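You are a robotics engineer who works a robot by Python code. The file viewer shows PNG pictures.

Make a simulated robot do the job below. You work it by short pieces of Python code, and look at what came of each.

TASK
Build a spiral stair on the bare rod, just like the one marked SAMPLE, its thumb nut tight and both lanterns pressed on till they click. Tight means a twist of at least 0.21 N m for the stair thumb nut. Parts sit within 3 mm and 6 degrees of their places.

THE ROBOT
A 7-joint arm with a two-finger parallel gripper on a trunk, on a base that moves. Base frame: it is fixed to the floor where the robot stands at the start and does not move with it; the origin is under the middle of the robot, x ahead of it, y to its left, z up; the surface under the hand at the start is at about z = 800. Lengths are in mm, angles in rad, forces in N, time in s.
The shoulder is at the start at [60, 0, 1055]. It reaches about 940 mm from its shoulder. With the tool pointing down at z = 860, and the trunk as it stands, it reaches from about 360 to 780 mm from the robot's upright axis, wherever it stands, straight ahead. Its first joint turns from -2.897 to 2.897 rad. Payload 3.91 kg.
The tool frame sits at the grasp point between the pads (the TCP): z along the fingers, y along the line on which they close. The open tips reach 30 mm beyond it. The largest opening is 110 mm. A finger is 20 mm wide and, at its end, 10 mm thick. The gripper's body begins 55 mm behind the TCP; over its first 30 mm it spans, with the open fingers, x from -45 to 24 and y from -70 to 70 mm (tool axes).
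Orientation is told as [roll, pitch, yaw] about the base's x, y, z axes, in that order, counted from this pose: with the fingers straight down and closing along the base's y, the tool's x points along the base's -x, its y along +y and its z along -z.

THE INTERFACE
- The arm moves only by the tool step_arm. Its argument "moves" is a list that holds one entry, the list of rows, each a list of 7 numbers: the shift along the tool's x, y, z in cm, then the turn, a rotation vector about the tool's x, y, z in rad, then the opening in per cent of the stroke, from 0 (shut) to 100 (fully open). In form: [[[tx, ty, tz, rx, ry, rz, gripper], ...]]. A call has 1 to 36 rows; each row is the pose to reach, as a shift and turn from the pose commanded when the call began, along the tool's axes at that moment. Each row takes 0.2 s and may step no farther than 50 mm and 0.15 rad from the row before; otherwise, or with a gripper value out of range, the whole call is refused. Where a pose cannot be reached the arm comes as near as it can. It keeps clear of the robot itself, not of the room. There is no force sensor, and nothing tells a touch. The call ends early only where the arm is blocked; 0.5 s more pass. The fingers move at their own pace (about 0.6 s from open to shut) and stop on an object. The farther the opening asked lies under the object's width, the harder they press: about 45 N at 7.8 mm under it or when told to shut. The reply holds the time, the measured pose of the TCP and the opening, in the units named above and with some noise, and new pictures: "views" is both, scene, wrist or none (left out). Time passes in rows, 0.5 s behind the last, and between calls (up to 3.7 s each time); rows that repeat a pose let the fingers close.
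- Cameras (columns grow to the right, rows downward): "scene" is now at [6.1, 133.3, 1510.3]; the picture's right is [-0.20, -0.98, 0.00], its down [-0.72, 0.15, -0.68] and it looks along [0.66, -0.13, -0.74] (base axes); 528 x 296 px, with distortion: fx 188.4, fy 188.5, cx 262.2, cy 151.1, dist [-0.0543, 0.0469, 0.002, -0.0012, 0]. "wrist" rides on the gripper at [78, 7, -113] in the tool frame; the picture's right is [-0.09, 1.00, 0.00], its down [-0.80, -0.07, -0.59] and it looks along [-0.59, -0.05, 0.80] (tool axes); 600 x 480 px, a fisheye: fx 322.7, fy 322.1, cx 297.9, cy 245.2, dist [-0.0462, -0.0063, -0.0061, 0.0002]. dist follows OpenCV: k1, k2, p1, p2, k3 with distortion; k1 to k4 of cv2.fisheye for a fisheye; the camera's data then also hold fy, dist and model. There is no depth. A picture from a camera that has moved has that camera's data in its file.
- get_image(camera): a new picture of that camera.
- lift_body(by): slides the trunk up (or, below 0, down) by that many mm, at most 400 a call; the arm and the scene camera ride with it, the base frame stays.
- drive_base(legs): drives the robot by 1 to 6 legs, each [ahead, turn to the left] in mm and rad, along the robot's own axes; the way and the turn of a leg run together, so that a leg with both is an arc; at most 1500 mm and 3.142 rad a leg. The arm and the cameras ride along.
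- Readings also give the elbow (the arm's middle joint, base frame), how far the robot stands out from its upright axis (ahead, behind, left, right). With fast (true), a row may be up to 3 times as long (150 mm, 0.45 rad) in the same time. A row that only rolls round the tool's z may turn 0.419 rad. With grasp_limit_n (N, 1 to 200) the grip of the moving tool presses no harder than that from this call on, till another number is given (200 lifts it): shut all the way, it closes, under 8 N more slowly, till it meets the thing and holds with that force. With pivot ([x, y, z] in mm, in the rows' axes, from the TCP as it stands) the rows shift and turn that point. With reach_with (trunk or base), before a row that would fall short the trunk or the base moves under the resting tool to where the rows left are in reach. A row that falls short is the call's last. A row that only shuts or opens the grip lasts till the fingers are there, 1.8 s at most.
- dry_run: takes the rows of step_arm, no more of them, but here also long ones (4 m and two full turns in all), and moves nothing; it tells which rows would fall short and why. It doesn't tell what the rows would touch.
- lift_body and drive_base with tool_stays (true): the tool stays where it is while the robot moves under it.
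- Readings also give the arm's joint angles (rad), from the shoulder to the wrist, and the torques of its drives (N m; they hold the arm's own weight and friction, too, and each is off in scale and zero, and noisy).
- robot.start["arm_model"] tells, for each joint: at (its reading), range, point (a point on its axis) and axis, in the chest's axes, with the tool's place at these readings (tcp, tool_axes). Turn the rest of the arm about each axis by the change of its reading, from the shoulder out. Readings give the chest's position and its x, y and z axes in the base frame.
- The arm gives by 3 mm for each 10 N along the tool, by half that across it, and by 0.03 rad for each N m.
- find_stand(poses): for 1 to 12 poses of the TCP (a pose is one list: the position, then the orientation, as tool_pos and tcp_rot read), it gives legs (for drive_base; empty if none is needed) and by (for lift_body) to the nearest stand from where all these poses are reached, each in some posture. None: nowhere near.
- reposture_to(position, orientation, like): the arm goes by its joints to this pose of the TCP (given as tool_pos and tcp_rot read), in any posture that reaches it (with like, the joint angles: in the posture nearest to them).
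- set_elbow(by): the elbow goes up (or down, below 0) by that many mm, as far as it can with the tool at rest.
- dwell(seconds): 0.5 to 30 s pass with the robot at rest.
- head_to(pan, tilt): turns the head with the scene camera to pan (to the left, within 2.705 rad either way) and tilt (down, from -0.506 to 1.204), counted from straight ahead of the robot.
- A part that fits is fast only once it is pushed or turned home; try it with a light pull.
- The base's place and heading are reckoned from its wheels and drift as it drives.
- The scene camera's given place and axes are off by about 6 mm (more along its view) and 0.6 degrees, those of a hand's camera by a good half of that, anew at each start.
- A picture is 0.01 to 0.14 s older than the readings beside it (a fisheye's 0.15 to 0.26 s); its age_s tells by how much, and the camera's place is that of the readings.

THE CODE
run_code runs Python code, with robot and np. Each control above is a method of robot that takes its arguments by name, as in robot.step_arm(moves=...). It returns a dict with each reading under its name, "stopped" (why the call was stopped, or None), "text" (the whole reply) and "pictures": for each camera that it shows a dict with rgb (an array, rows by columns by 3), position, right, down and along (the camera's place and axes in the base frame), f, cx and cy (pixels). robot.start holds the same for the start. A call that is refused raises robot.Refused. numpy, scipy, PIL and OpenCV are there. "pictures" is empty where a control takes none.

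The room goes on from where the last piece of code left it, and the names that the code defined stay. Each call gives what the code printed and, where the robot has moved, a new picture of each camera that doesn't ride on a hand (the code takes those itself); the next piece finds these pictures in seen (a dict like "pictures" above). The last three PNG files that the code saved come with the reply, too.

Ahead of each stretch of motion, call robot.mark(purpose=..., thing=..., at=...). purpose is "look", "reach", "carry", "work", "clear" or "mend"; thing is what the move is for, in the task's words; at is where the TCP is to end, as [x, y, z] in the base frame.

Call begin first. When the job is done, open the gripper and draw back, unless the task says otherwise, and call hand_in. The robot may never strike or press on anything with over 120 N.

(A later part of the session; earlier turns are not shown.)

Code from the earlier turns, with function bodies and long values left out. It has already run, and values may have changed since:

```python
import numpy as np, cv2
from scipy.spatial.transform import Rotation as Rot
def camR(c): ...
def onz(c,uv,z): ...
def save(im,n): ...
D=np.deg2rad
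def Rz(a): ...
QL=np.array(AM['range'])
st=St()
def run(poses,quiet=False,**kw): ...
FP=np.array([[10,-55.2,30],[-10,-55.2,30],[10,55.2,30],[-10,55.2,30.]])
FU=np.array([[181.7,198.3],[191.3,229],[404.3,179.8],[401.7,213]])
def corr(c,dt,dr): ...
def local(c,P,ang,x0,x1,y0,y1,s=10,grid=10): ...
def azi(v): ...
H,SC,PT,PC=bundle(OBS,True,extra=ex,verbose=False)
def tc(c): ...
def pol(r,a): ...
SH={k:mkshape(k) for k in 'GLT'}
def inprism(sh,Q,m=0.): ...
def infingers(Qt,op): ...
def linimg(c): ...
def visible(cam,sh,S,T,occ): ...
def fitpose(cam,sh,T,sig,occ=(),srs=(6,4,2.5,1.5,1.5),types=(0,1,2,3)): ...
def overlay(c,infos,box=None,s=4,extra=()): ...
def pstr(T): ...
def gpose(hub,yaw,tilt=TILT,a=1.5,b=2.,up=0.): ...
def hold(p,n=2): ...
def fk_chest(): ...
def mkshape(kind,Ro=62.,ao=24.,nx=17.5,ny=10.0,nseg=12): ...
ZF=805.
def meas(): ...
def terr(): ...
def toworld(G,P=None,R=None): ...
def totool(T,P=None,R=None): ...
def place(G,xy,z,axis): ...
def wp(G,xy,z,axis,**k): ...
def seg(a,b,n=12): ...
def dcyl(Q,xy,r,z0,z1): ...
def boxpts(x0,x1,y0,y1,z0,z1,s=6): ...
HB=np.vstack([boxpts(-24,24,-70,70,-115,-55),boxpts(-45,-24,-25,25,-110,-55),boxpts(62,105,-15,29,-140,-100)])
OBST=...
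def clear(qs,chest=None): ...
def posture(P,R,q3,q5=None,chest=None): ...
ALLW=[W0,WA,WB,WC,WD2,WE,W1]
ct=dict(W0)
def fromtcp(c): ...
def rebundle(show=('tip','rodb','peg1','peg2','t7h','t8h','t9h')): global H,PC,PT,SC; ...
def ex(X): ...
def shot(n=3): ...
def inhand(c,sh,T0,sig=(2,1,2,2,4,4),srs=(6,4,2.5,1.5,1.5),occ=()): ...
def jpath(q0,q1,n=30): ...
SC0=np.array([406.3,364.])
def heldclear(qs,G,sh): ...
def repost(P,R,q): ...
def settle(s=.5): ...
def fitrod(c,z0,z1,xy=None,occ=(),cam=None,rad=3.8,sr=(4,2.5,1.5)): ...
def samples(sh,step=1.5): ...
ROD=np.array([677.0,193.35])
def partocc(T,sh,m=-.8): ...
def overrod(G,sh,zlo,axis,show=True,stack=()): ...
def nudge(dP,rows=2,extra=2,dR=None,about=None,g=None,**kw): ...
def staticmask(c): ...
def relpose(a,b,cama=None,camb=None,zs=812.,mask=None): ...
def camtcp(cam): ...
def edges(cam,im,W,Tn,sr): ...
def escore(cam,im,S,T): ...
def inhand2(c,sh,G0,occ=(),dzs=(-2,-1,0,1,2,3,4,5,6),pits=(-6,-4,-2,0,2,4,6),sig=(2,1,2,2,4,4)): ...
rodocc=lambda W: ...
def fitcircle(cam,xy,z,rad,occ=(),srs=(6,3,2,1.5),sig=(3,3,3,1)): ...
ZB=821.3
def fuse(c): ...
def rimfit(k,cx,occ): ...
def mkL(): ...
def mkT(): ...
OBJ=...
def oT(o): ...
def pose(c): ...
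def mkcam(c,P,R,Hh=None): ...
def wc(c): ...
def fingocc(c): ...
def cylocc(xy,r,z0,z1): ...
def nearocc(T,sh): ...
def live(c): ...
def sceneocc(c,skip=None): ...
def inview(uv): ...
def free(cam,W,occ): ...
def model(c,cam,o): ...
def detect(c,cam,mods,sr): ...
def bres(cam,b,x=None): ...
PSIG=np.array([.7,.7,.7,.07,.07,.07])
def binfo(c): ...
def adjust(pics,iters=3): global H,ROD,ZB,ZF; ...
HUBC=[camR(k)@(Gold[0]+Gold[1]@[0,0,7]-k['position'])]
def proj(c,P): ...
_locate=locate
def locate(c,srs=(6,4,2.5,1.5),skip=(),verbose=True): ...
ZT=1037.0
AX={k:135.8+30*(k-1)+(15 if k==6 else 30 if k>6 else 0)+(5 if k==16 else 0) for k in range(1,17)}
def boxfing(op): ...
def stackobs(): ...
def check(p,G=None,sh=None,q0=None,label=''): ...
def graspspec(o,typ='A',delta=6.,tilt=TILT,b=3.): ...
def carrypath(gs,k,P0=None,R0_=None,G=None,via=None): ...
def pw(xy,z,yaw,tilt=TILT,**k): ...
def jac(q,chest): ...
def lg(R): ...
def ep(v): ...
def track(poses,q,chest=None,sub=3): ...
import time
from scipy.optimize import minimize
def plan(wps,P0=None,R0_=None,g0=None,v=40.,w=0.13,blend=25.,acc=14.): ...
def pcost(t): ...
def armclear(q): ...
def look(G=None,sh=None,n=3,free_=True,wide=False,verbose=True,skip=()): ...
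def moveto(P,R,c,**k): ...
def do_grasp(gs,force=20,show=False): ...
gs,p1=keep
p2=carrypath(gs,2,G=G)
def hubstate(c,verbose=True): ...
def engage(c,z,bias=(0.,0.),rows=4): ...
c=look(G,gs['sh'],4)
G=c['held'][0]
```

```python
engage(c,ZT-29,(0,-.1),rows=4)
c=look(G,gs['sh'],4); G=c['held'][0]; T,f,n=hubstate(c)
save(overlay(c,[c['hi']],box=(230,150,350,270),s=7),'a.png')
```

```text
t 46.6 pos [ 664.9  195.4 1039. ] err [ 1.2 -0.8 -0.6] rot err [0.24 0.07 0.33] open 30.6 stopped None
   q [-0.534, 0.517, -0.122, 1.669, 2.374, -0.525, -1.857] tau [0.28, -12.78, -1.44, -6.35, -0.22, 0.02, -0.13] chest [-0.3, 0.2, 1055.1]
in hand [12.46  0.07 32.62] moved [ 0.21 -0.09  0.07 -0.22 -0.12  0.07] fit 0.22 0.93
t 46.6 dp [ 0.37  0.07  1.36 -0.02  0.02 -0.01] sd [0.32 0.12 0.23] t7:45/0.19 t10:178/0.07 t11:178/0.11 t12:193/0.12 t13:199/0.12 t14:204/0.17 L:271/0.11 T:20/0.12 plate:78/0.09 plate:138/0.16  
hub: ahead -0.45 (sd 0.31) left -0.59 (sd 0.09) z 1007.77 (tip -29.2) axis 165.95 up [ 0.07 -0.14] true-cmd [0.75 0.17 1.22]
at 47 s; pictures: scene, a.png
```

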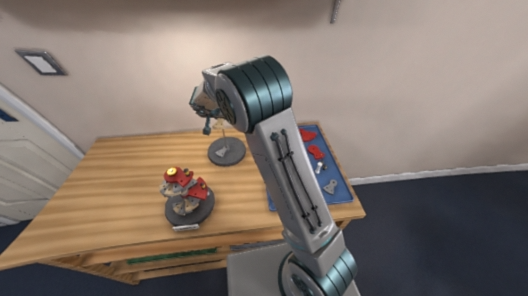

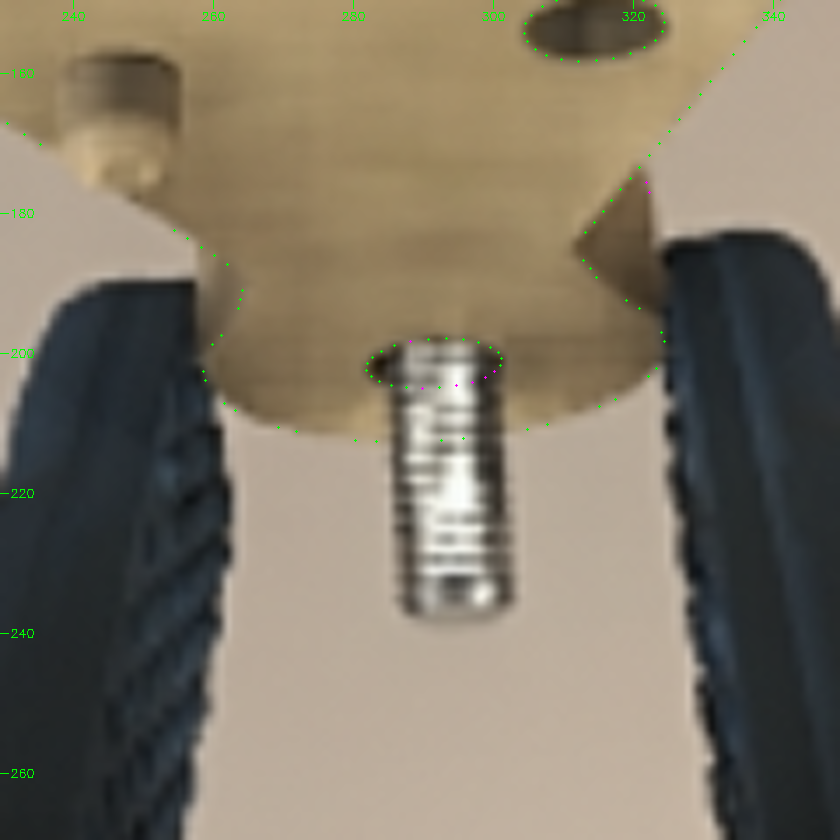

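```python
def slide(c,z,gain=.5,v=24):
    T,f,n=hubstate(c,False); e=np.r_[ROD-T[0][:2],0]*gain; dz=z-T[0][2]
    return run(hold(plan([dict(P=st.P+e+[0,0,max(-12,dz/2)],v=14,b=4),dict(P=st.P+e+[0,0,dz])],v=v,acc=8),1))
def pegstate(c,k,show=True):
    """offset of the held part's peg hole from the peg below, about the hub"""
    T,f,n=hubstate(c); o='s%d'%(k-1); sp=SH[OBJ[o]['sh']]; sh=c['held'][1]
    Tp,i=fitpose(wc(c),sp,oT(o),[.7,.7,.5,.3,.3,1.5],sceneocc(c,o),srs=(3,2,1.5)); pg=Tp[0]+Tp[1]@np.r_[sp['peg'],12]; hl=T[0]+T[1]@np.r_[sh['holes'][1][0],0]
    da=(azi(pg[:2]-T[0][:2])-azi(hl[:2]-T[0][:2])+180)%360-180
    print('below',pstr(Tp),i['mad'],i['inl'],i['n'],i['sd'].round(2),'| peg-hole: turn %.2f deg, radial %.2f, gap %.1f'%(da,np.linalg.norm(pg[:2]-T[0][:2])-46,T[0][2]-Tp[0][2]-12),'nominal turn %.2f'%((AX[k]-azi(T[1][:,0])+180)%360-180))
    if show: save(overlay(c,[i,c['hi']],box=(130,0,470,290),s=3,extra=[proj(wc(c),pg+[0,0,z]) for z in (0,3,6)]),'a.png')
    return T,Tp,da
slide(c,ZB+12+27)
c=look(G,gs['sh'],4,free_=False,wide=True); G=c['held'][0]; T,Tp,da=pegstate(c,2)
```

```text
t 48.8 pos [663.3 195.9 892.7] err [-0.7 -0.5  0.2] rot err [0.07 0.12 0.18] open 30.6 stopped None
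   q [-0.728, 0.789, -0.389, 1.742, 2.155, -0.223, -1.447] tau [-0.58, -14.3, -4.94, -5.4, -0.18, 0.09, -0.03] chest [-1.1, 0.2, 1053.6]
in hand [12.39 -0.01 32.79] moved [-0.16  0.09 -0.09  0.44 -0.13  0.02] fit 0.19 0.91
t 48.8 dp [1.5  1.5  0.86 0.02 0.05 0.07] sd [0.1  0.05 0.09] t7:25/0.14 t10:198/0.12 t11:159/0.14 t12:67/0.05 t13:213/0.16 t14:213/0.21 L:231/0.18 s1:120/0.16 plate:119/0.12 plate:38/0.21  
hub: ahead 0.17 (sd 0.10) left -0.18 (sd 0.04) z 860.77 (tip -176.2) axis 165.92 up [0.37 0.35] true-cmd [1.06 0.37 1.44]
below P [676.24 194.2  821.55] axis 135.92 up [-0.28  0.15] 0.15 0.93 121 [0.18 0.27 0.26 0.22 0.19 0.17] | peg-hole: turn -0.21 deg, radial 0.09, gap 27.2 nominal turn -0.12
at 49 s; pictures: scene, a.png
```

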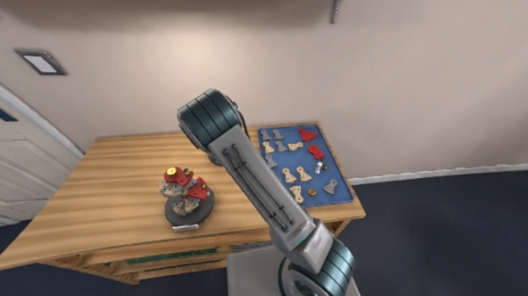

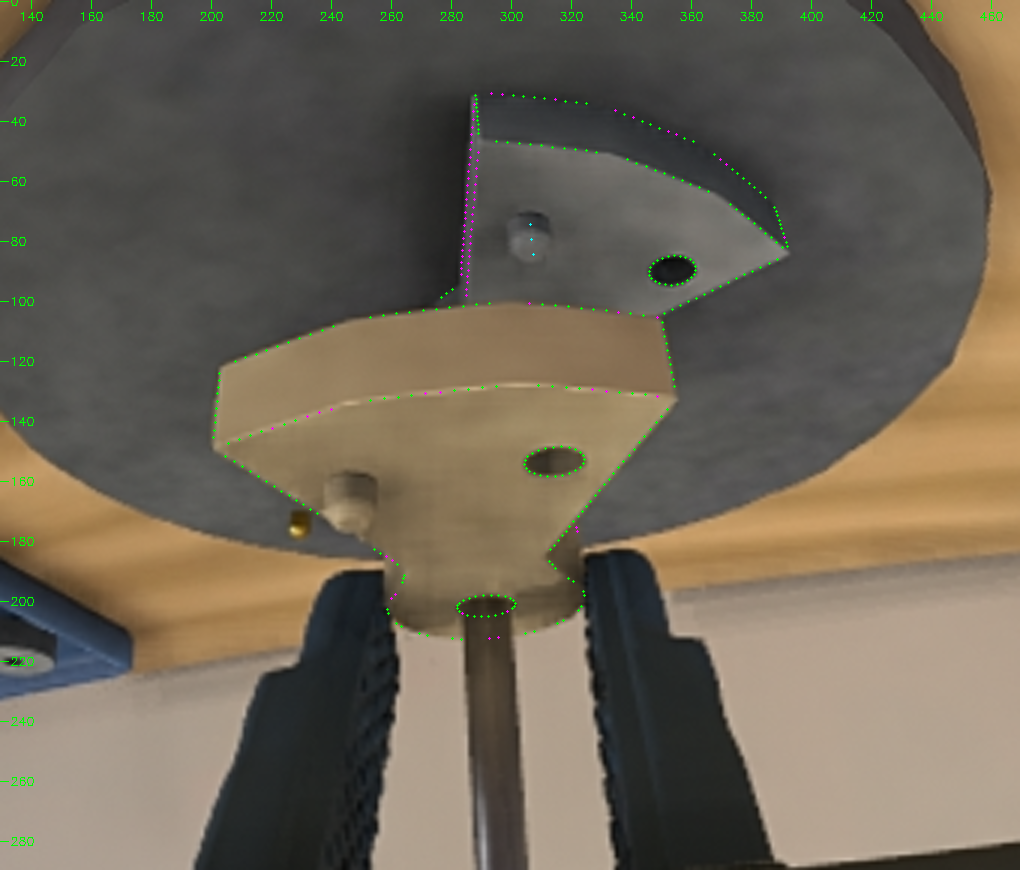

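```python
def seat(c,T,Tp,da,k,gap=.15,show=True):
    G,sh=c['held']; nom=(AX[k]-azi(T[1][:,0])+180)%360-180; turn=da+np.clip(nom-da,-.3,.3); turn=0 if abs(turn)<.25 else turn
    Q=Rz(D(turn)); P1=T[0]+Q@(st.P-T[0]); R1=Q@st.R; dz=-(T[0][2]-Tp[0][2]-12-gap)
    run(hold(plan([dict(P=P1+[0,0,dz+9],R=R1,v=14,b=2),dict(P=P1+[0,0,dz],v=5)],acc=8),1),quiet=True)
    c2=look(G,sh,3,free_=False,verbose=False); T2,f,n=hubstate(c2,False); i=c2['hi']; mv=np.r_[G[1].T@(c2['held'][0][0]-G[0]),np.rad2deg(lg(G[1].T@c2['held'][0][1]))]
    print('seated',pstr(T2),'gap %.2f'%(T2[0][2]-Tp[0][2]-12),'moved in hand',mv.round(2),i['inl'],'tau',st.last['joint torques'])
    if show: save(overlay(c2,[i],box=(130,30,470,290),s=3),'b.png')
    assert T2[0][2]-Tp[0][2]-12<1.6 and abs(mv[4])<2 and abs(mv[3])<2
    OBJ['s%d'%k]=dict(sh=sh['kind'],x=np.r_[T2[0][:2],ZB+12*(k-1),azi(T2[1][:,0])%360],tray=False,t0=st.last['t']+.1,t1=1e9,lev=k-1)
    return c2
def yawtilt(R): return np.rad2deg(np.arctan2(-R[0,1],R[1,1])),np.rad2deg(np.arctan2(-R[2,0],-R[2,2]))
def wrap(a): return (a+180)%360-180
def reachpath(gs,x,gopen=39.,gpick=39.,turn=None,mid=None):
    """let go, draw back along the fingers, and go to 17 mm above the grasp"""
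    y0,t0=yawtilt(st.R); cor=st.P+st.R@[10,0,30]; dy=wrap(gs['yaw']-y0) if turn is None else turn; tg=gs['P']+gs['R']@[10,0,30]
    back=cor[:2]-pol(42,y0); z1=cor[2]+42
    if mid is None:
        mid=.5*(back+tg[:2]); 
        if np.linalg.norm(mid-ROD)<130: mid=ROD+(mid-ROD)/np.linalg.norm(mid-ROD)*130
        mid=np.r_[mid,max(.5*(z1+tg[2]+45)+10,895)]
    w=[pw(back,z1,y0,t0,b=25,v=28,g=gopen),pw(mid[:2],mid[2],y0+.5*dy+x[0],.5*(t0+gs['tilt'])+x[1],b=90,g=gpick),dict(P=gs['P']+[0,0,50],R=gs['R'],b=28),dict(P=gs['P']+[0,0,17],v=16)]
    return [(st.P,st.R,gopen)]+plan(w,g0=gopen)
def carrypath(gs,k,x=(0,0),P0=None,R0_=None,G=None,turn=None,off=(0,0,0)):
    G=gs['G'] if G is None else G; P0=st.P if P0 is None else P0; R0_=st.R if R0_ is None else R0_
    T0=toworld(G,P0,R0_); a0=azi(T0[1][:,0]); da=wrap(AX[k]-a0) if turn is None else turn; dv=T0[0][:2]-ROD; u=dv/np.linalg.norm(dv)
    m=wp(G,.5*(T0[0][:2]+ROD+u*75),.5*(T0[0][2]+45+ZT+22),a0+.45*da+x[0],b=80); Q=ep(m['R'][:,1]*D(x[1])); hubp=m['P']+m['R']@G[0]; m['R']=Q@m['R']; m['P']=hubp-m['R']@G[0]
    rr=75 if gs['sh']['kind']!='L' else 95
    w=[dict(P=P0+[0,0,45],b=35),m,wp(G,ROD+u*rr,ZT+22,a0+.9*da,b=60),wp(G,ROD-off[:2],ZT+16,AX[k],b=10),wp(G,ROD-off[:2],ZT+4.5-off[2],AX[k],v=9)]
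    return plan(w,P0=P0,R0_=R0_,g0=0.)
OFF=np.array([.6,.3,.7])
def optcycle(gs,k,gpick=39.,turn=None,cturn=None,mid=None,starts=((0,0,0,0),(0,-12,0,0),(0,10,0,0)),fev=70):
    q0=np.array(st.last['joint angles']); Pd,Rd=place(gs['G'],ROD,ZT,AX[k]); p3=plan([wp(gs['G'],ROD,ZB+12*(k-1),AX[k])],P0=Pd,R0_=Rd,g0=0.)
    def cost(x,show=False):
        ta=track(reachpath(gs,x[:2],turn=turn,mid=mid),q0,sub=2); tb_=track(carrypath(gs,k,x[2:],gs['P'],gs['R'],turn=cturn,off=OFF),ta[-1,:7],sub=2); tcc=track(p3,tb_[-1,:7],sub=2); ac=min(armclear(q) for q in (*ta[2:10:3],tb_[-1],tcc[len(tcc)//2],tcc[-1]))
        if show: print('x',np.round(x),ta[-1,:7].round(2),tb_[-1,:7].round(2),tcc[-1,:7].round(2),'sample',round(ac))
        return pcost(ta)+pcost(tb_)+2*pcost(tcc)+np.sum((np.array(x)/[25,25,20,12])**2)+(np.clip(50-ac,0,None)/15)**2+sum(np.clip(abs(q[2])-.45,0,None)**2*2 for q in (ta[-1],tcc[-1]))
    best=(cost(np.zeros(4)),np.zeros(4))
    if best[0]>.15:
        for x0 in starts:
            x0=np.array(x0,float); r=minimize(cost,x0,method='Nelder-Mead',options=dict(maxfev=fev,initial_simplex=np.vstack([x0,x0+6*np.eye(4)])))
            if r.fun<best[0]: best=(r.fun,r.x)
    print('cost %.2f'%best[0],end=' '); cost(best[1],True); return best[1]
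c2=seat(c,T,Tp,da,2)
gs=graspspec('t7',delta=-18); x=optcycle(gs,3); p1=hold(reachpath(gs,x[:2],gpick=33.)); q=check(p1,label='reach')
```

```text
seated P [676.26 193.85 833.71] axis 166.08 up [-0.12  0.17] gap 0.15 moved in hand [-0.18 -0.06  0.05 -0.25  0.33  0.1 ] 0.95 tau [-0.85, -13.18, -4.69, -4.42, -0.07, 0.3, -0.07]
cost 1.84 x [ 12.  -7. -10.  -1.] [-0.77  0.89 -0.89  2.24  2.48  0.58 -1.96] [-0.43  0.44 -0.04  1.68  2.51 -0.45 -2.21] [-0.79  0.83 -0.53  1.79  2.36  0.04 -1.78] sample 44
reach 16 rows; end q [-0.77  0.89 -0.88  2.24  2.48  0.58 -1.97] max step 0.20 ik err 1.2 limit margin 0.32 (j4) {'arm-sample': (43, 3), 'wrist-rod': (45, 0)}
     fing-rod [17, 17, 17, 22, 24, 34, 63, 95, 128, 160, 178, 183, 183, 183, 183, 183]
     fing-stack [5, 4, 5, 18, 29, 34, 51, 68, 73, 86, 97, 98, 94, 92, 92, 92]
     fing-tray [18, 21, 32, 48, 57, 63, 67, 65, 56, 44, 34, 22, 8, 2, 2, 2]
     body-rod [9, 13, 26, 42, 50, 57, 78, 96, 120, 144, 159, 163, 164, 164, 164, 164]
at 50 s; pictures: scene, b.png
```

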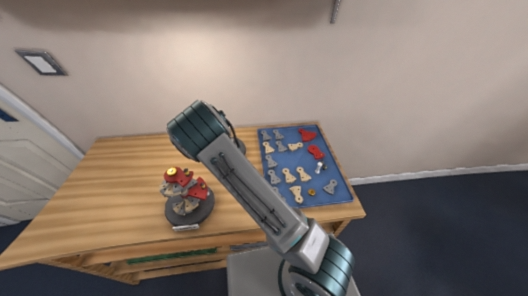

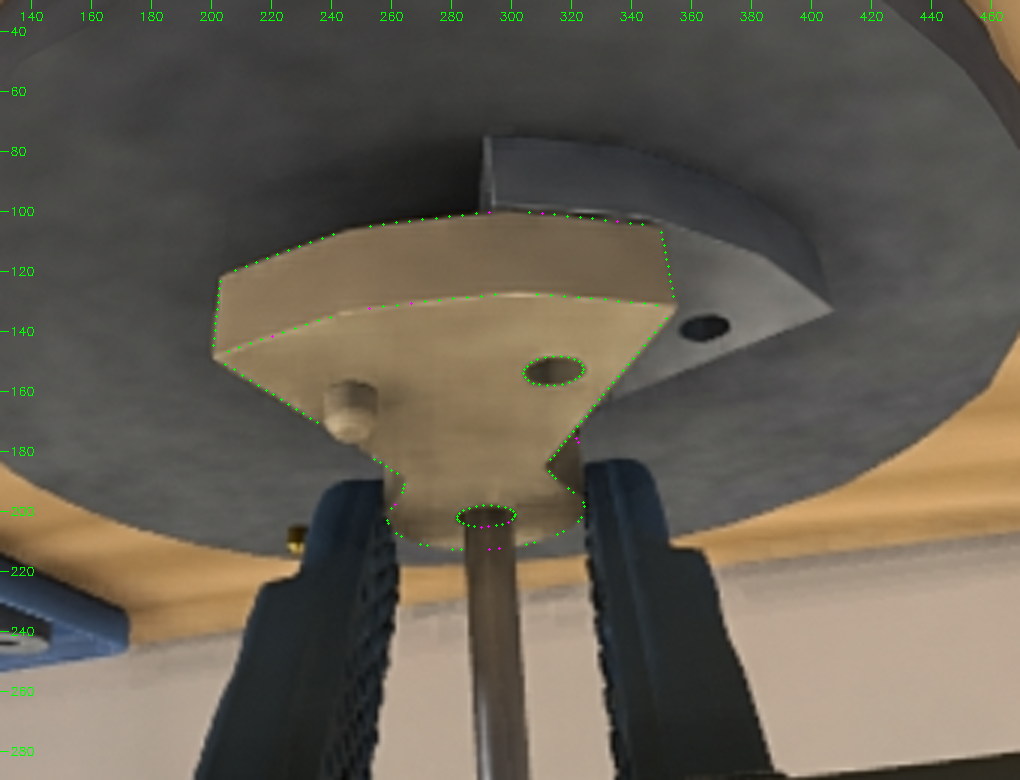

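```python
gs=graspspec('t11',delta=6); x=optcycle(gs,3); p1=hold(reachpath(gs,x[:2])); q=check(p1,label='reach')
```

```text
cost 0.66 x [-1. -3.  1.  0.] [-0.24  0.9  -0.65  1.87  1.95  0.75 -2.08] [-0.92  0.56 -0.87  1.72  1.11  0.54 -0.95] [-0.71  0.83 -0.57  1.83  2.03  0.4  -1.85] sample 44
reach 17 rows; end q [-0.24  0.9  -0.65  1.87  1.95  0.74 -2.09] max step 0.14 ik err 0.3 limit margin 0.59 (j4) {'arm-sample': (44, 2), 'wrist-rod': (45, 0)}
     fing-rod [17, 17, 17, 22, 14, 25, 59, 94, 130, 167, 204, 228, 235, 236, 236, 236, 236]
     fing-stack [5, 4, 5, 21, 30, 35, 60, 67, 75, 96, 124, 145, 148, 145, 145, 145, 145]
     fing-tray [18, 22, 34, 50, 58, 63, 66, 65, 61, 52, 43, 35, 24, 8, 2, 2, 2]
     body-rod [9, 14, 28, 43, 40, 45, 48, 74, 108, 146, 184, 210, 217, 218, 218, 218, 218]
at 50 s; pictures: none, as the robot has not moved
```

```python
def dense(p,P0=None,R0_=None,m=4):
    Pp,Rp,gp=(st.P if P0 is None else P0),(st.R if R0_ is None else R0_),p[0][2]; out=[]
    for P,R,g in p:
        v=lg(Rp.T@R); out+=[(Pp+f*(P-Pp),Rp@ep(f*v),g) for f in (np.arange(m)+1)/m]; Pp,Rp=P,R
    return out
def check(p,G=None,sh=None,q0=None,label='',P0=None,R0_=None,gmin=0):
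    t=track(p,st.last['joint angles'] if q0 is None else q0); cl=clear(t); so=stackobs(); m={}
    for k,(P,R,g) in enumerate(dense(p,P0,R0_)):
        parts={'fing':boxfing(max(g*1.1,gmin,31 if G is not None else 0))@R.T+P,'body':HB@R.T+P}
        if G is not None and sh is not None: parts['held']=(np.vstack([np.c_[sh['poly'],np.full(len(sh['poly']),z)] for z in (0,12)])@G[1].T+G[0])@R.T+P
        for n_,Q in parts.items():
            for on,ob in (('rod',OBST['rod']),('stack',so),('post',OBST['post']),('sample',OBST['sample']),('tray',[((550,-160),330,800,823)])):
                if not ob: continue
                dd=min(dcyl(Q,*c).min() for c in ob); m.setdefault(n_+'-'+on,[]).append(round(float(dd)))
    m={k:np.array(v).reshape(-1,4).min(1).tolist() for k,v in m.items()}
    lim=np.minimum(t[:,:7]-QL[:,0],QL[:,1]-t[:,:7]).min(0)
    print(label,len(p),'rows; end q',t[-1,:7].round(2),'max step %.2f'%np.abs(np.diff(t[:,:7],axis=0)).max() if len(p)>1 else '','ik err %.1f'%t[:,7].max(),'limit margin %.2f (j%d)'%(lim.min(),lim.argmin()+1),{k:v for k,v in cl.items() if k.split('-')[0]!='hand' or k=='hand-wall'})
    for k,v in m.items():
        if min(v)<25: print('    ',k,' '.join(str(x) if x<99 else '.' for x in v))
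    st.chk=m; return t[-1,:7]
def reachpath(gs,x,gopen=39.,gpick=39.,turn=None,mid=None):
    y0,t0=yawtilt(st.R); cor=st.P+st.R@[10,0,30]; dy=wrap(gs['yaw']-y0) if turn is None else turn; tg=gs['P']+gs['R']@[10,0,30]
    back=cor[:2]-pol(56,y0); z1=cor[2]+56
    if mid is None:
        mid=.5*(back+tg[:2])
        if np.linalg.norm(mid-ROD)<130: mid=ROD+(mid-ROD)/np.linalg.norm(mid-ROD)*130
        mid=np.r_[mid,max(.5*(z1+tg[2]+45)+10,895)]
    w=[pw(back,z1,y0,t0,b=28,v=30,g=gopen),pw(mid[:2],mid[2],y0+.5*dy+x[0],.5*(t0+gs['tilt'])+x[1],b=90,g=gpick),dict(P=gs['P']+[0,0,50],R=gs['R'],b=28),dict(P=gs['P']+[0,0,17],v=16)]
    return [(st.P,st.R,gopen)]+plan(w,g0=gopen)
p1=hold(reachpath(gs,x[:2])); q=check(p1,label='reach')
assert min(st.chk['fing-rod'])>=14
def letgo_reach(p1,done,nxt,at):
    robot.mark(purpose='clear',thing=done,at=p1[0][0].tolist()); run(p1[:1],quiet=True)
    robot.mark(purpose='reach',thing=nxt,at=list(map(float,at))); run(p1[1:])
letgo_reach(p1,'second tread (beige)','third tread (grey)',gs['P'])
G=do_grasp(gs)
p2=hold(carrypath(gs,3,x[2:],G=G,off=OFF)); q=check(p2,G,gs['sh'],None,'carry')
```

```text
reach 18 rows; end q [-0.26  0.91 -0.67  1.87  1.95  0.76 -2.07] max step 0.14 ik err 0.3 limit margin 0.57 (j4) {'arm-sample': (40, 3), 'wrist-rod': (45, 0)}
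     fing-rod 17 17 17 18 28 22 22 43 76 . . . . . . . . .
     fing-stack 5 4 5 8 27 38 41 48 68 69 82 . . . . . . .
     fing-tray 18 19 24 38 56 67 70 70 66 60 51 42 34 23 8 2 2 2
     body-rod 9 10 17 33 50 50 49 54 64 91 . . . . . . . .
t 54.2 pos [662.2 -83.5 853.6] err [-1.3  0.8 -0.3] rot err [ 0.18  0.   -0.02] open 42.6 stopped None
   q [-0.288, 0.93, -0.719, 1.871, 1.967, 0.798, -2.061] tau [-0.63, -14.07, -7.6, -3.96, 0.29, 0.42, -0.04] chest [-0.4, 0.3, 1055.5]
t 54.2 dp [ 1.15 -0.73 -1.19 -0.01  0.02 -0.02] sd [0.07 0.04 0.04] t7:91/0.23 t10:185/0.16 t11:202/0.23 t12:223/0.19 t13:93/0.15 t14:143/0.21 L:238/0.19 s1:30/0.30 plate:91/0.13 plate:42/0.12 s2:81/0.19  
t11 seen P [674.31 -81.02 804.44] axis 190.75 up [-0.03  0.01] map [674.17 -81.07 804.54 190.72] 0.22 0.99 true-cmd [ 0.47 -0.46 -1.47]
opening 30.7
in hand [12.65  0.14 32.15] moved [ 0.16 -0.13 -0.35  0.22  0.19 -1.04] fit 0.18 0.96
carry 17 rows; end q [-0.95  0.59 -0.94  1.72  1.18  0.59 -1.01] max step 0.14 ik err 0.2 limit margin 0.67 (j4) {}
     fing-rod . . . . . . . . 76 55 33 21 20 17 13 13 13
     fing-tray -11 -3 18 45 73 . . . . . . . . . . . .
     held-rod . . . . . . . . 90 64 36 18 17 15 12 12 12
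     held-tray -11 -7 14 42 70 97 . . . . . . . . . . .
at 56 s; pictures: scene
```

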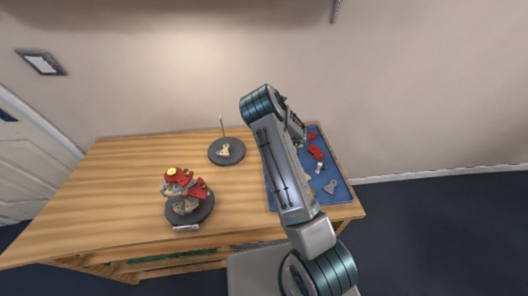

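```python
robot.mark(purpose='carry',thing='third tread (grey)',at=place(G,ROD,ZB+24,AX[3])[0].tolist())
run(p2); c=look(G,gs['sh'],4); G=c['held'][0]; T,f,n=hubstate(c)
save(overlay(c,binfo(c)+[c['hi']],box=(0,0,600,310),s=2),'a.png')
```

```text
t 59.8 pos [ 665.6  190.8 1072.8] err [ 0.1  1.3 -0.8] rot err [ 0.17  0.06 -0.11] open 30.6 stopped None
   q [-0.951, 0.586, -0.939, 1.721, 1.175, 0.593, -0.997] tau [-0.3, -11.24, -7.14, -6.25, 0.22, -0.52, -0.03] chest [-0.5, 0.4, 1055.4]
in hand [12.61  0.11 32.15] moved [-0.04  0.03  0.03 -0.02  0.13 -0.09] fit 0.15 0.94
t 59.8 dp [-0.19  0.6   1.2   0.08  0.01 -0.08] sd [0.36 0.19 0.3 ] t13:106/0.15 plate:62/0.12 plate:138/0.16  
hub: ahead -0.27 (sd 0.36) left 1.08 (sd 0.10) z 1041.89 (tip +4.9) axis 195.51 up [-0.03 -0.32] true-cmd [-0.06  1.1   1.06]
at 60 s; pictures: scene, a.png
```

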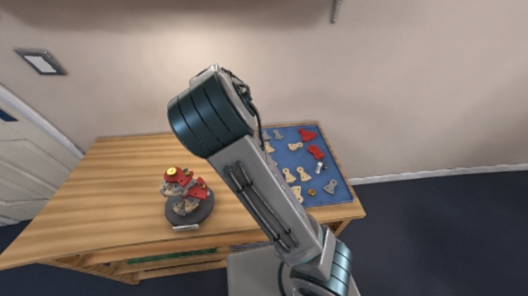

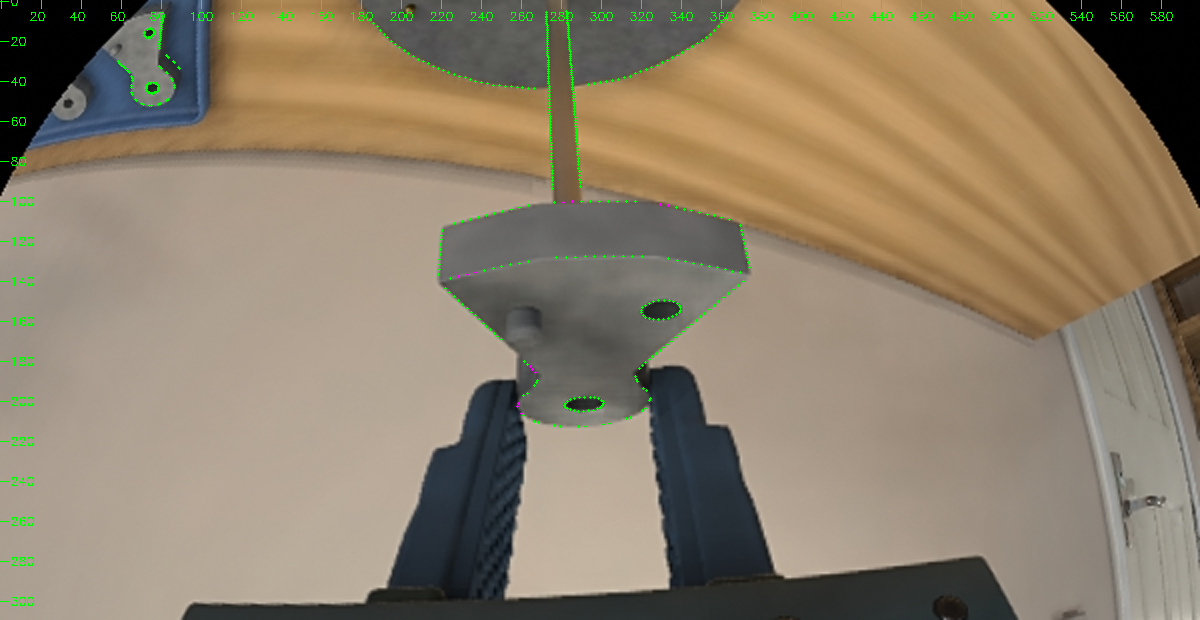

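```python
cam=wc(c); cor=onz(cam,np.array([518.,169.5]),801.3); pe=onz(cam,np.array([[150,73.5],[400,117],[560,147]]),801.3); print(cor.round(1),pe.round(1),azi(cor-pe[0]))
OBJ['table']=dict(sh=None,x=np.r_[cor,azi(cor-pe[0])-90],tray=False,t0=-1,t1=1e9)
_model=model
def model(c,cam,o):
    if o!='table': return _model(c,cam,o)
    P,R=oT(o); out=[]; occ=sceneocc(c,None)+[cylocc(ROD,97,800,ZB+.5),cylocc(SC0,66,800,1060),cylocc(SC0,97,800,935),lambda W:(W[...,1]<25)&(W[...,1]>-365)&(W[...,2]<817)&(W[...,0]<812)]
    for X,Tn in ((np.c_[0*np.arange(300),-10-np.geomspace(1,1150,300)[::-1]*0-np.linspace(0,1150,300),0*np.arange(300)],[0,1.,0]),(np.c_[-np.linspace(15,520,70),np.zeros(70),np.zeros(70)],[1.,0,0])):
        W=X@R.T+P; v=free(cam,W,occ); v=np.convolve(v,np.ones(5),'same')==5
        if v.sum()>10: out.append((X[v],np.tile(Tn,(v.sum(),1)),np.ones(v.sum()),10))
    return out
import inspect
def adjust(pics,iters=3):
    global H,ZF,ZB,ROD
    pics=[c for c in pics if c.get('B')]; names=list(OBJ); npi=len(pics); io_={o:6+6*npi+4*i for i,o in enumerate(names)}; N=6+6*npi+4*len(names)+1
    fo=1.55
    for it in range(iters):
        A=np.zeros((N,N)); g=np.zeros(N); cost=0
        def acc(idx,J,r):
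            nonlocal cost; A[np.ix_(idx,idx)]+=J.T@J; g[idx]+=J.T@r; cost+=r@r
        for j,c in enumerate(pics):
            P,R=pose(c); cams=[mkcam(c,P,R)]
            for k in range(6): h=H.copy(); h[k]+=.01 if k<3 else D(.01); cams.append(mkcam(c,P,R,h))
            for k in range(6): d=np.eye(6)[k]*.01; cams.append(mkcam(c,P+d[:3],Rot.from_rotvec(D(d[3:])).as_matrix()@R))
            acc(np.arange(6)+6+6*j,np.diag(1/PSIG),c['dp']/PSIG)
            for b in c['B']:
                r=bres(cams[0],b); w=b['w']/np.sqrt(1+(r/.6)**2); x=OBJ[b['o']]['x']
                J=np.array([bres(cm,b)-r for cm in cams[1:]]+[bres(cams[0],b,x+np.eye(4)[k]*.01)-r for k in range(4)]).T/.01
                acc(np.r_[np.arange(6),np.arange(6)+6+6*j,io_[b['o']]+np.arange(4)],J*w[:,None],r*w)
        def hres(h,fo):
            k=corr(ct,h[:3],h[3:]); F=FP+np.array([[0,-1,0],[0,-1,0],[0,1,0],[0,1,0]])*fo-[0,0,.3]
            r=[h[:3]/3.5,h[3:]/D(.4),((proj(k,F)-FU)/.7).ravel(),[(fo-1.4)/.5]]
            for Xc in HUBC: r.append([(k['position']+camR(k).T@Xc)[1]/.15])
            return np.concatenate(r)
        r=hres(H,fo); J=np.array([hres(H+np.eye(6)[k]*(.01 if k<3 else D(.01)),fo)-r for k in range(6)]+[hres(H,fo+.01)-r]).T/.01; acc(np.r_[np.arange(6),N-1],J,r)
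        ip=io_['plate']; xp=OBJ['plate']['x']; tr=[o for o in names if OBJ[o]['tray']]
        for o in names:
            x=OBJ[o]['x']; i0=io_[o]; acc(i0+np.arange(4),np.diag([.1,.1,.1,1e3 if 'plate' in o else .1]),np.zeros(4))
            if OBJ[o]['tray'] and o!=tr[0]: acc(np.array([i0+2,io_[tr[0]]+2]),np.array([[1,-1.]])/.05,np.array([x[2]-OBJ[tr[0]]['x'][2]])/.05)
            if o=='splate': acc(np.array([i0+2,ip+2]),np.array([[1,-1.]])/.05,np.array([x[2]-xp[2]])/.05)
            if 'lev' in OBJ[o]:
                for k,sg in ((0,.6),(1,.6),(2,.4)): acc(np.array([i0+k,ip+k]),np.array([[1,-1.]])/sg,np.array([x[k]-xp[k]-(12*OBJ[o]['lev'] if k==2 else 0)])/sg)
        dx=-np.linalg.solve(A,g); H=H+np.r_[dx[:3],D(dx[3:6])]; fo+=dx[-1]
        for j,c in enumerate(pics): c['dp']=c['dp']+dx[6+6*j:12+6*j]
        for o in names: OBJ[o]['x']=OBJ[o]['x']+dx[io_[o]:io_[o]+4]
    ZF=OBJ['t1']['x'][2]; ROD=OBJ['plate']['x'][:2].copy(); ZB=OBJ['plate']['x'][2]
    print('cost %.1f'%cost,'H',H[:3].round(2),np.rad2deg(H[3:]).round(2),'fo %.2f'%fo,'ZF %.2f'%ZF,'plate',OBJ['plate']['x'][:3].round(2),{o:OBJ[o]['x'].round(1).tolist() for o in OBJ if 'lev' in OBJ[o] or o=='table'})
t0=time.time(); pics=[k for k in ALLW if k.get('B')]
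hi=[k for k in pics if k['tcp'][2]>900]
for k in hi: _locate(k,(4,2.5),verbose=False)
adjust(pics)
for k in hi: locate(k,(2.5,1.5),verbose=False)
adjust(pics); print(time.time()-t0)
for k in pics:
    if k.get('held') and k['t']>24:
        k['held']=(inhand(k,k['held'][1],k['held'][0],srs=(2,1.5))[0],k['held'][1]); print(k['t'],end=' '); hubstate(k)
locate(c); G=c['held'][0]; save(overlay(c,binfo(c),box=(0,0,600,310),s=2),'a.png')
```

```text
[913.7 903.8 801.3] [[853.7  73.3 801.3]
 [874.6 463.1 801.3]
 [759.5 907.9 801.3]] 85.87093242511797
cost 1336.7 H [ 2.16 -0.64  1.94] [-0.17 -0.02  0.12] fo 1.51 ZF 804.28 plate [675.78 194.04 821.38] {'s1': [675.6, 193.9, 821.3, 135.7], 's2': [676.0, 194.0, 833.5, 169.9], 'table': [917.8, 901.5, 799.8, -4.3]}
cost 1294.6 H [ 2.16 -0.63  1.93] [-0.16 -0.02  0.12] fo 1.52 ZF 804.28 plate [675.78 194.05 821.38] {'s1': [675.5, 193.9, 821.3, 135.7], 's2': [676.0, 194.0, 833.5, 169.9], 'table': [918.0, 901.5, 799.8, -4.3]}
23.82505464553833
25.4 hub: ahead 0.82 (sd 0.28) left 1.25 (sd 0.08) z 1042.51 (tip +5.5) axis 135.51 up [-0.12 -0.13] true-cmd [0.56 0.32 0.6 ]
26.3 hub: ahead 0.36 (sd 0.28) left -0.26 (sd 0.08) z 1039.94 (tip +2.9) axis 135.50 up [-0.11 -0.13] true-cmd [0.46 0.42 0.72]
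27.4 hub: ahead 0.29 (sd 0.27) left -0.70 (sd 0.08) z 1033.70 (tip -3.3) axis 135.53 up [-0.1  -0.08] true-cmd [-0.12  0.19  0.68]
30.1 hub: ahead 0.49 (sd 0.12) left 0.08 (sd 0.05) z 854.06 (tip -182.9) axis 136.05 up [0.35 0.01] true-cmd [-0.24  0.65 -0.55]
31.4 hub: ahead 0.43 (sd 0.09) left 0.11 (sd 0.05) z 825.98 (tip -211.0) axis 136.08 up [0.53 0.13] true-cmd [-0.25  0.68  1.27]
42.9 hub: ahead 0.86 (sd 0.31) left 0.34 (sd 0.08) z 1042.38 (tip +5.4) axis 165.83 up [-0.15  0.02] true-cmd [ 0.6  -0.12  0.38]
44.2 hub: ahead -0.34 (sd 0.31) left 0.09 (sd 0.09) z 1033.27 (tip -3.7) axis 165.80 up [-0.03  0.02] true-cmd [0.32 0.14 1.37]
45.2 hub: ahead 0.48 (sd 0.30) left 0.45 (sd 0.08) z 1021.66 (tip -15.3) axis 165.78 up [0.08 0.16] true-cmd [0.87 0.53 1.35]
46.6 hub: ahead -0.26 (sd 0.30) left -0.60 (sd 0.08) z 1007.49 (tip -29.5) axis 165.92 up [ 0.08 -0.15] true-cmd [ 0.48 -0.04  1.03]
48.8 hub: ahead 0.21 (sd 0.10) left -0.16 (sd 0.04) z 860.51 (tip -176.5) axis 165.91 up [0.37 0.34] true-cmd [0.65 0.23 1.27]
50.1 hub: ahead 0.32 (sd 0.09) left -0.34 (sd 0.04) z 833.45 (tip -203.5) axis 166.07 up [-0.12  0.16] true-cmd [ 0.46 -0.    1.21]
59.8 hub: ahead 0.23 (sd 0.29) left 1.15 (sd 0.09) z 1041.34 (tip +4.3) axis 195.51 up [ 0.01 -0.26] true-cmd [-0.06  1.13  0.62]
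t 59.8 dp [-0.2   0.62  0.74 -0.    0.03 -0.08] sd [0.3  0.11 0.22] t13:105/0.17 plate:62/0.19 plate:136/0.16 table:253/0.20 table:34/0.07
at 60 s; pictures: a.png
```

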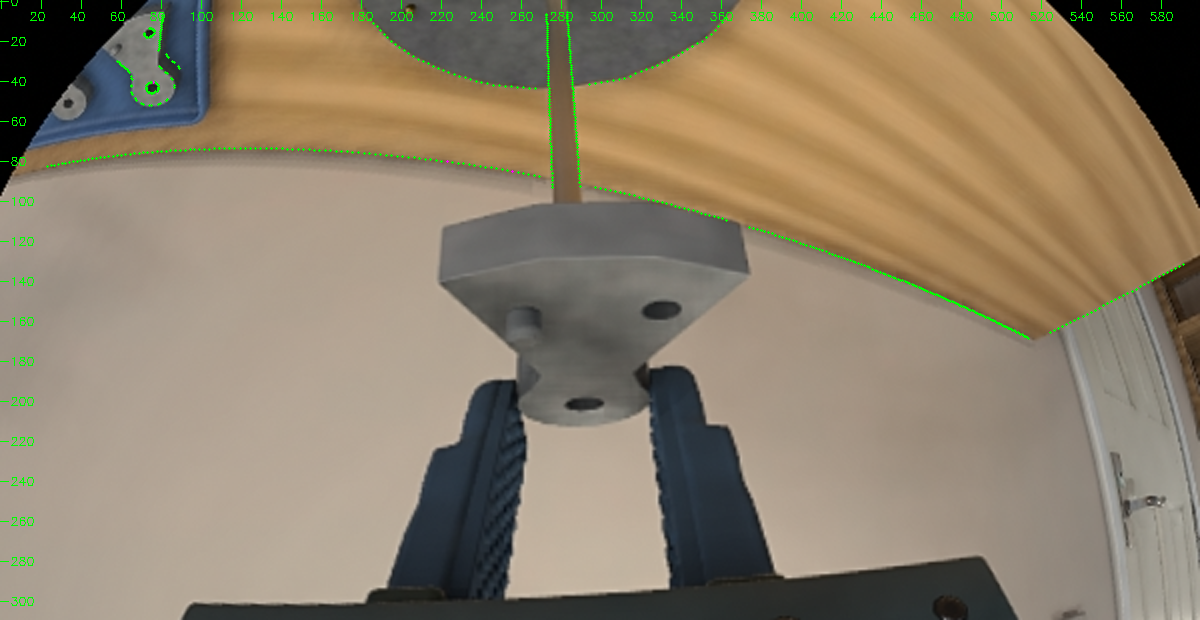

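```python
OBJ['s2']['x'][3]=166.1; ZT=ZB+215.35
def soft(e):
    m=np.linalg.norm(e); return e*(max(m-.3,.55*m)/m if m>0 else 0)
def engage(c,z,rows=4,bias=(.1,0)):
    T,f,n=hubstate(c,False); e=np.r_[soft(ROD+bias[0]*f+bias[1]*n-T[0][:2]),0]; dz=z-T[0][2]
    fr=[(1,.22),(1,.5),(1,.8),(1,1)] if T[0][2]>ZT else [(1,(k+1)/rows) for k in range(rows)]
    return run(hold([(st.P+a_*e+[0,0,b_*dz],st.R,st.g) for a_,b_ in fr],1),quiet=True)
def onrod(c0,c1):
    dz=(pose(c1)[0]-c1['cmd'][0])[2]-(pose(c0)[0]-c0['cmd'][0])[2]; mv=np.r_[c0['held'][0][1].T@(c1['held'][0][0]-c0['held'][0][0]),np.rad2deg(lg(c0['held'][0][1].T@c1['held'][0][1]))]
    print('held back by %.2f'%dz,'slip',mv.round(2),'tau',st.last['joint torques']); return dz<1.7 and abs(mv[2])<.6 and abs(mv[4])<1
c0=c; engage(c,ZT-6); c=look(G,gs['sh'],4,verbose=False); G=c['held'][0]; T,f,n=hubstate(c); ok=onrod(c0,c); print(ok)
```

```text
hub: ahead -0.01 (sd 0.28) left 0.71 (sd 0.09) z 1031.61 (tip -5.1) axis 195.58 up [-0.  -0.1] true-cmd [-0.38  1.49  1.51]
held back by 0.91 slip [-0.01  0.   -0.03  0.08 -0.04  0.01] tau [-0.61, -11.32, -6.35, -5.85, 0.25, -0.23, -0.02]
True
at 61 s; pictures: scene
```

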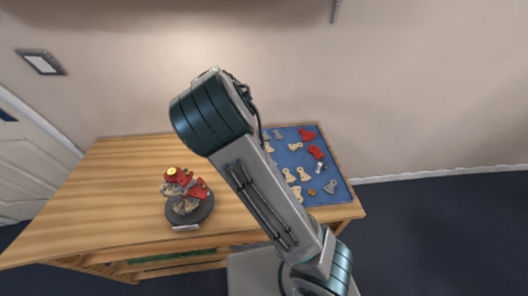

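```python
def slide(c,z,gain=.8,v=24):
    T,f,n=hubstate(c,False); e=np.r_[ROD+.1*f-T[0][:2],0]*gain; dz=z-T[0][2]; z1=ZT-25-T[0][2]
    w=[dict(P=st.P+e+[0,0,max(-4,dz/2)],v=6,b=1)]+([dict(P=st.P+e+[0,0,z1],v=7,b=1)] if -5>z1>dz+1 else [])+[dict(P=st.P+e+[0,0,dz],v=v if z1>dz+1 else 7)]
    return run(hold(plan(w,v=v,acc=8),1),quiet=True)
c0=c; slide(c,ZB+24+27)
c=look(G,gs['sh'],4,free_=False,wide=True); G=c['held'][0]; T,Tp,da=pegstate(c,3); print(st.last['joint torques'],st.last['joint angles'])
```

```text
in hand [10.8  -0.05 30.19] moved [ 0.03  0.16  2.79  0.14 -1.09  0.24] fit 0.23 0.89
t 63.6 dp [ 0.82  0.64  1.31 -0.07  0.03  0.01] sd [0.11 0.07 0.09] t13:155/0.18 s1:84/0.24 plate:108/0.14 plate:34/0.17 table:175/0.27 table:22/0.06 BAD ['s2']
hub: ahead -0.04 (sd 0.12) left -0.35 (sd 0.05) z 874.44 (tip -162.3) axis 195.83 up [0.86 0.55] true-cmd [-0.39  1.26  0.78]
below P [675.51 194.06 833.44] axis 166.41 up [-0.53 -0.37] 0.17 0.96 180 [0.12 0.16 0.2  0.17 0.17 0.11] | peg-hole: turn 0.22 deg, radial 0.47, gap 29.0 nominal turn -0.03
[-0.31, -13.71, -6.73, -5.22, 0.22, 0.28, -0.02] [-0.754, 0.798, -0.646, 1.836, 1.894, 0.442, -1.716]
at 64 s; pictures: scene, a.png
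```

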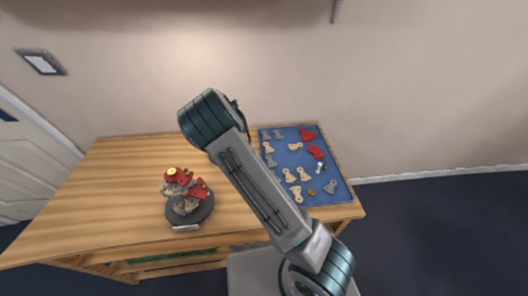

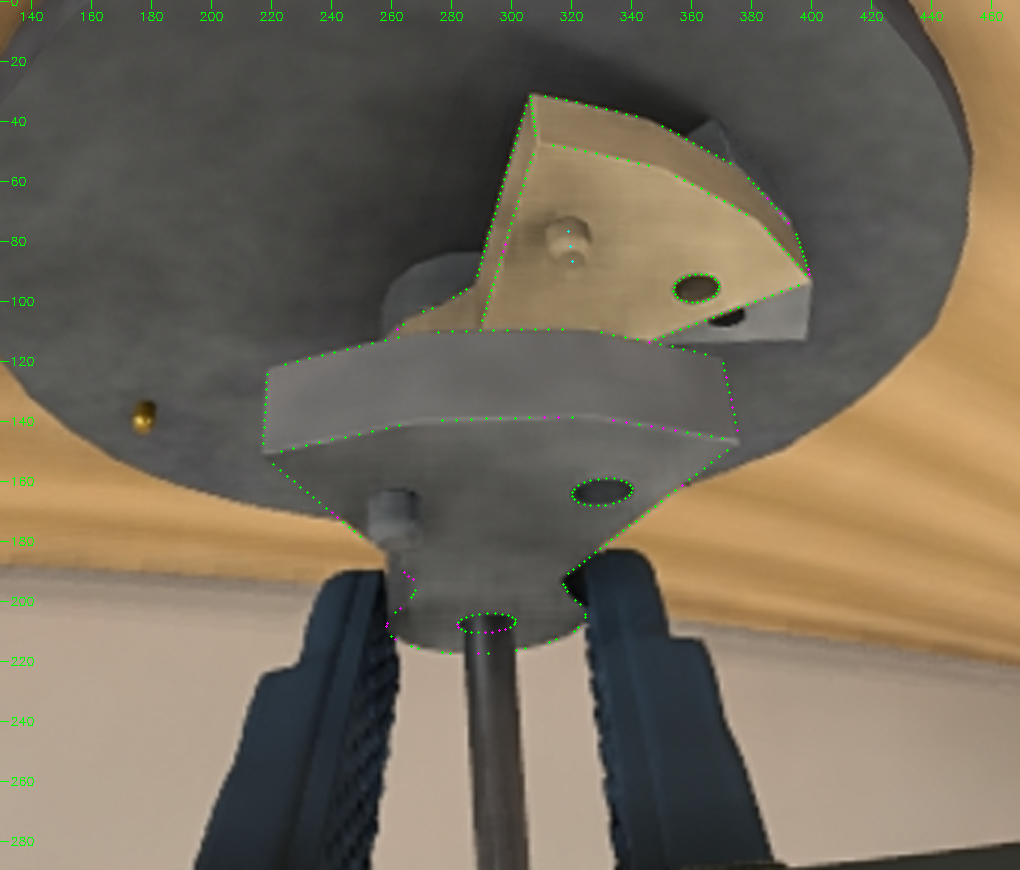

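```python
OBJ['s2']['x']=np.r_[Tp[0][:2],ZB+12,166.3]
c2=seat(c,T,Tp,da,3)
for o,dl in (('t10',-18),('t5',-6)):
    gs=graspspec(o,delta=dl); x=optcycle(gs,4); 
    if o=='t10': keep=(gs,x)
gs,x=keep; p1=hold(reachpath(gs,x[:2],gpick=33.)); q=check(p1,label='reach')
```

```text
seated P [675.8  193.58 845.95] axis 195.77 up [0.86 0.68] gap 0.51 moved in hand [ 0.17  0.08  0.02  0.13 -0.1  -0.1 ] 0.87 tau [-0.41, -12.44, -6.31, -4.01, 0.19, 0.28, -0.09]
cost 0.57 x [0. 1. 1. 0.] [-0.6   0.94 -0.78  1.92  2.25  0.44 -1.75] [-0.81  0.53 -0.75  1.72  1.11  0.56 -1.08] [-0.6   0.78 -0.46  1.83  1.92  0.41 -1.91] sample 116
cost 2.79 x [ 3. -3.  1.  0.] [-0.55  0.83 -0.9   2.51  2.38  0.98 -2.38] [-0.81  0.59 -0.87  1.68  1.28  0.79 -1.37] [-0.67  0.85 -0.64  1.79  1.81  0.68 -1.91] sample 116
reach 15 rows; end q [-0.6   0.94 -0.78  1.92  2.25  0.44 -1.75] max step 0.08 ik err 0.2 limit margin 0.53 (j4) {'wrist-rod': (44, 0)}
     fing-rod 16 16 16 18 29 37 50 83 . . . . . . .
     fing-stack 2 1 1 6 25 35 36 57 67 75 84 82 79 79 79
     fing-tray 31 31 34 47 65 75 72 63 48 36 23 8 1 1 1
     body-rod 8 10 17 33 52 65 77 82 94 . . . . . .
at 65 s; pictures: scene, b.png
```

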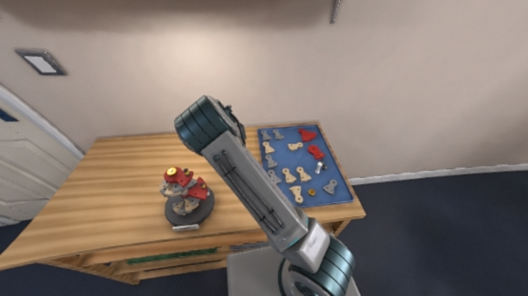

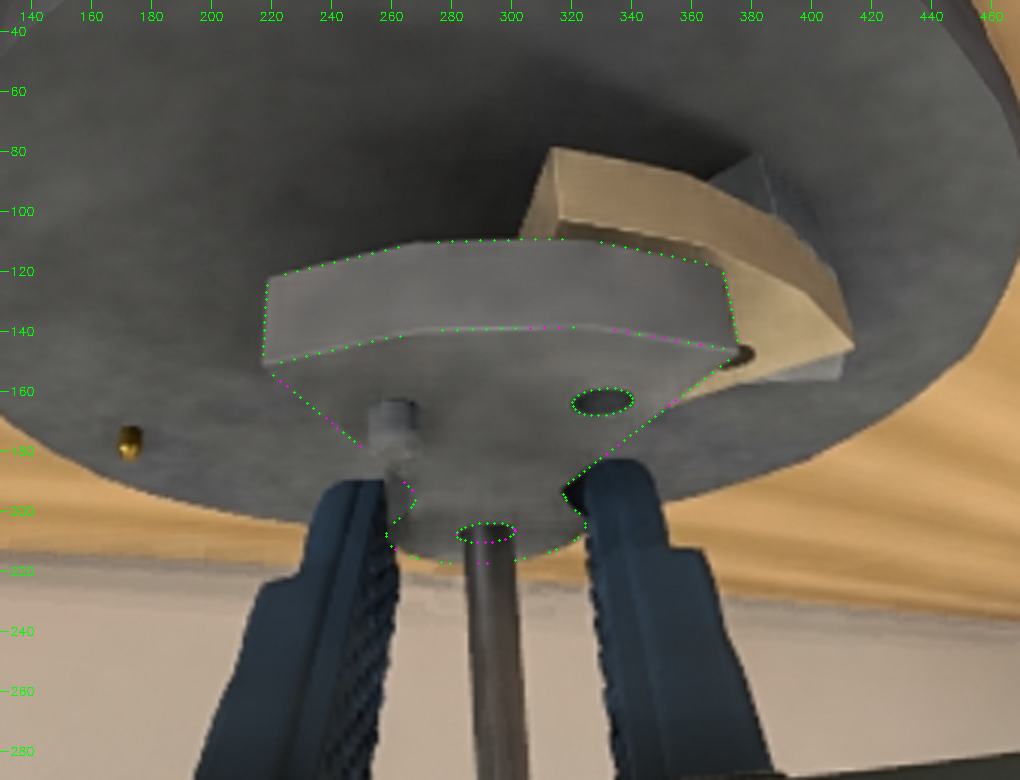

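```python
letgo_reach(p1,'third tread (grey)','fourth tread (beige)',gs['P'])
c=look(); cam=wc(c); u=pol(1,-4.2); nr=pol(1,85.8); h0=OBJ['t10']['x'][:2]
ex_=[proj(cam,np.r_[h0+s*u+dd*nr,z]) for s in np.arange(-60,61,5) for dd,z in ((31.4,ZF+10),(34.6,ZF+10),(31.4,ZF))]
save(overlay(c,binfo(c),box=(200,40,480,280),s=4,extra=ex_),'a.png'); print(st.last['opening'])
```

```text
t 68.4 pos [668.4 -11.9 854.2] err [ 0.6 -0.3  0.5] rot err [ 0.06 -0.23  0.07] open 36.2 stopped None
   q [-0.616, 0.951, -0.801, 1.927, 2.25, 0.456, -1.74] tau [-0.15, -13.57, -8.25, -3.49, 0.22, 0.19, -0.06] chest [-0.5, -0.0, 1055.7]
t 68.4 dp [ 0.25 -0.98 -1.42 -0.03 -0.11  0.03] sd [0.07 0.04 0.05] t7:44/0.11 t10:206/0.22 t12:213/0.15 t13:156/0.16 t14:148/0.27 L:276/0.14 plate:79/0.24 table:80/0.25  
36.2
at 68 s; pictures: scene, a.png
```

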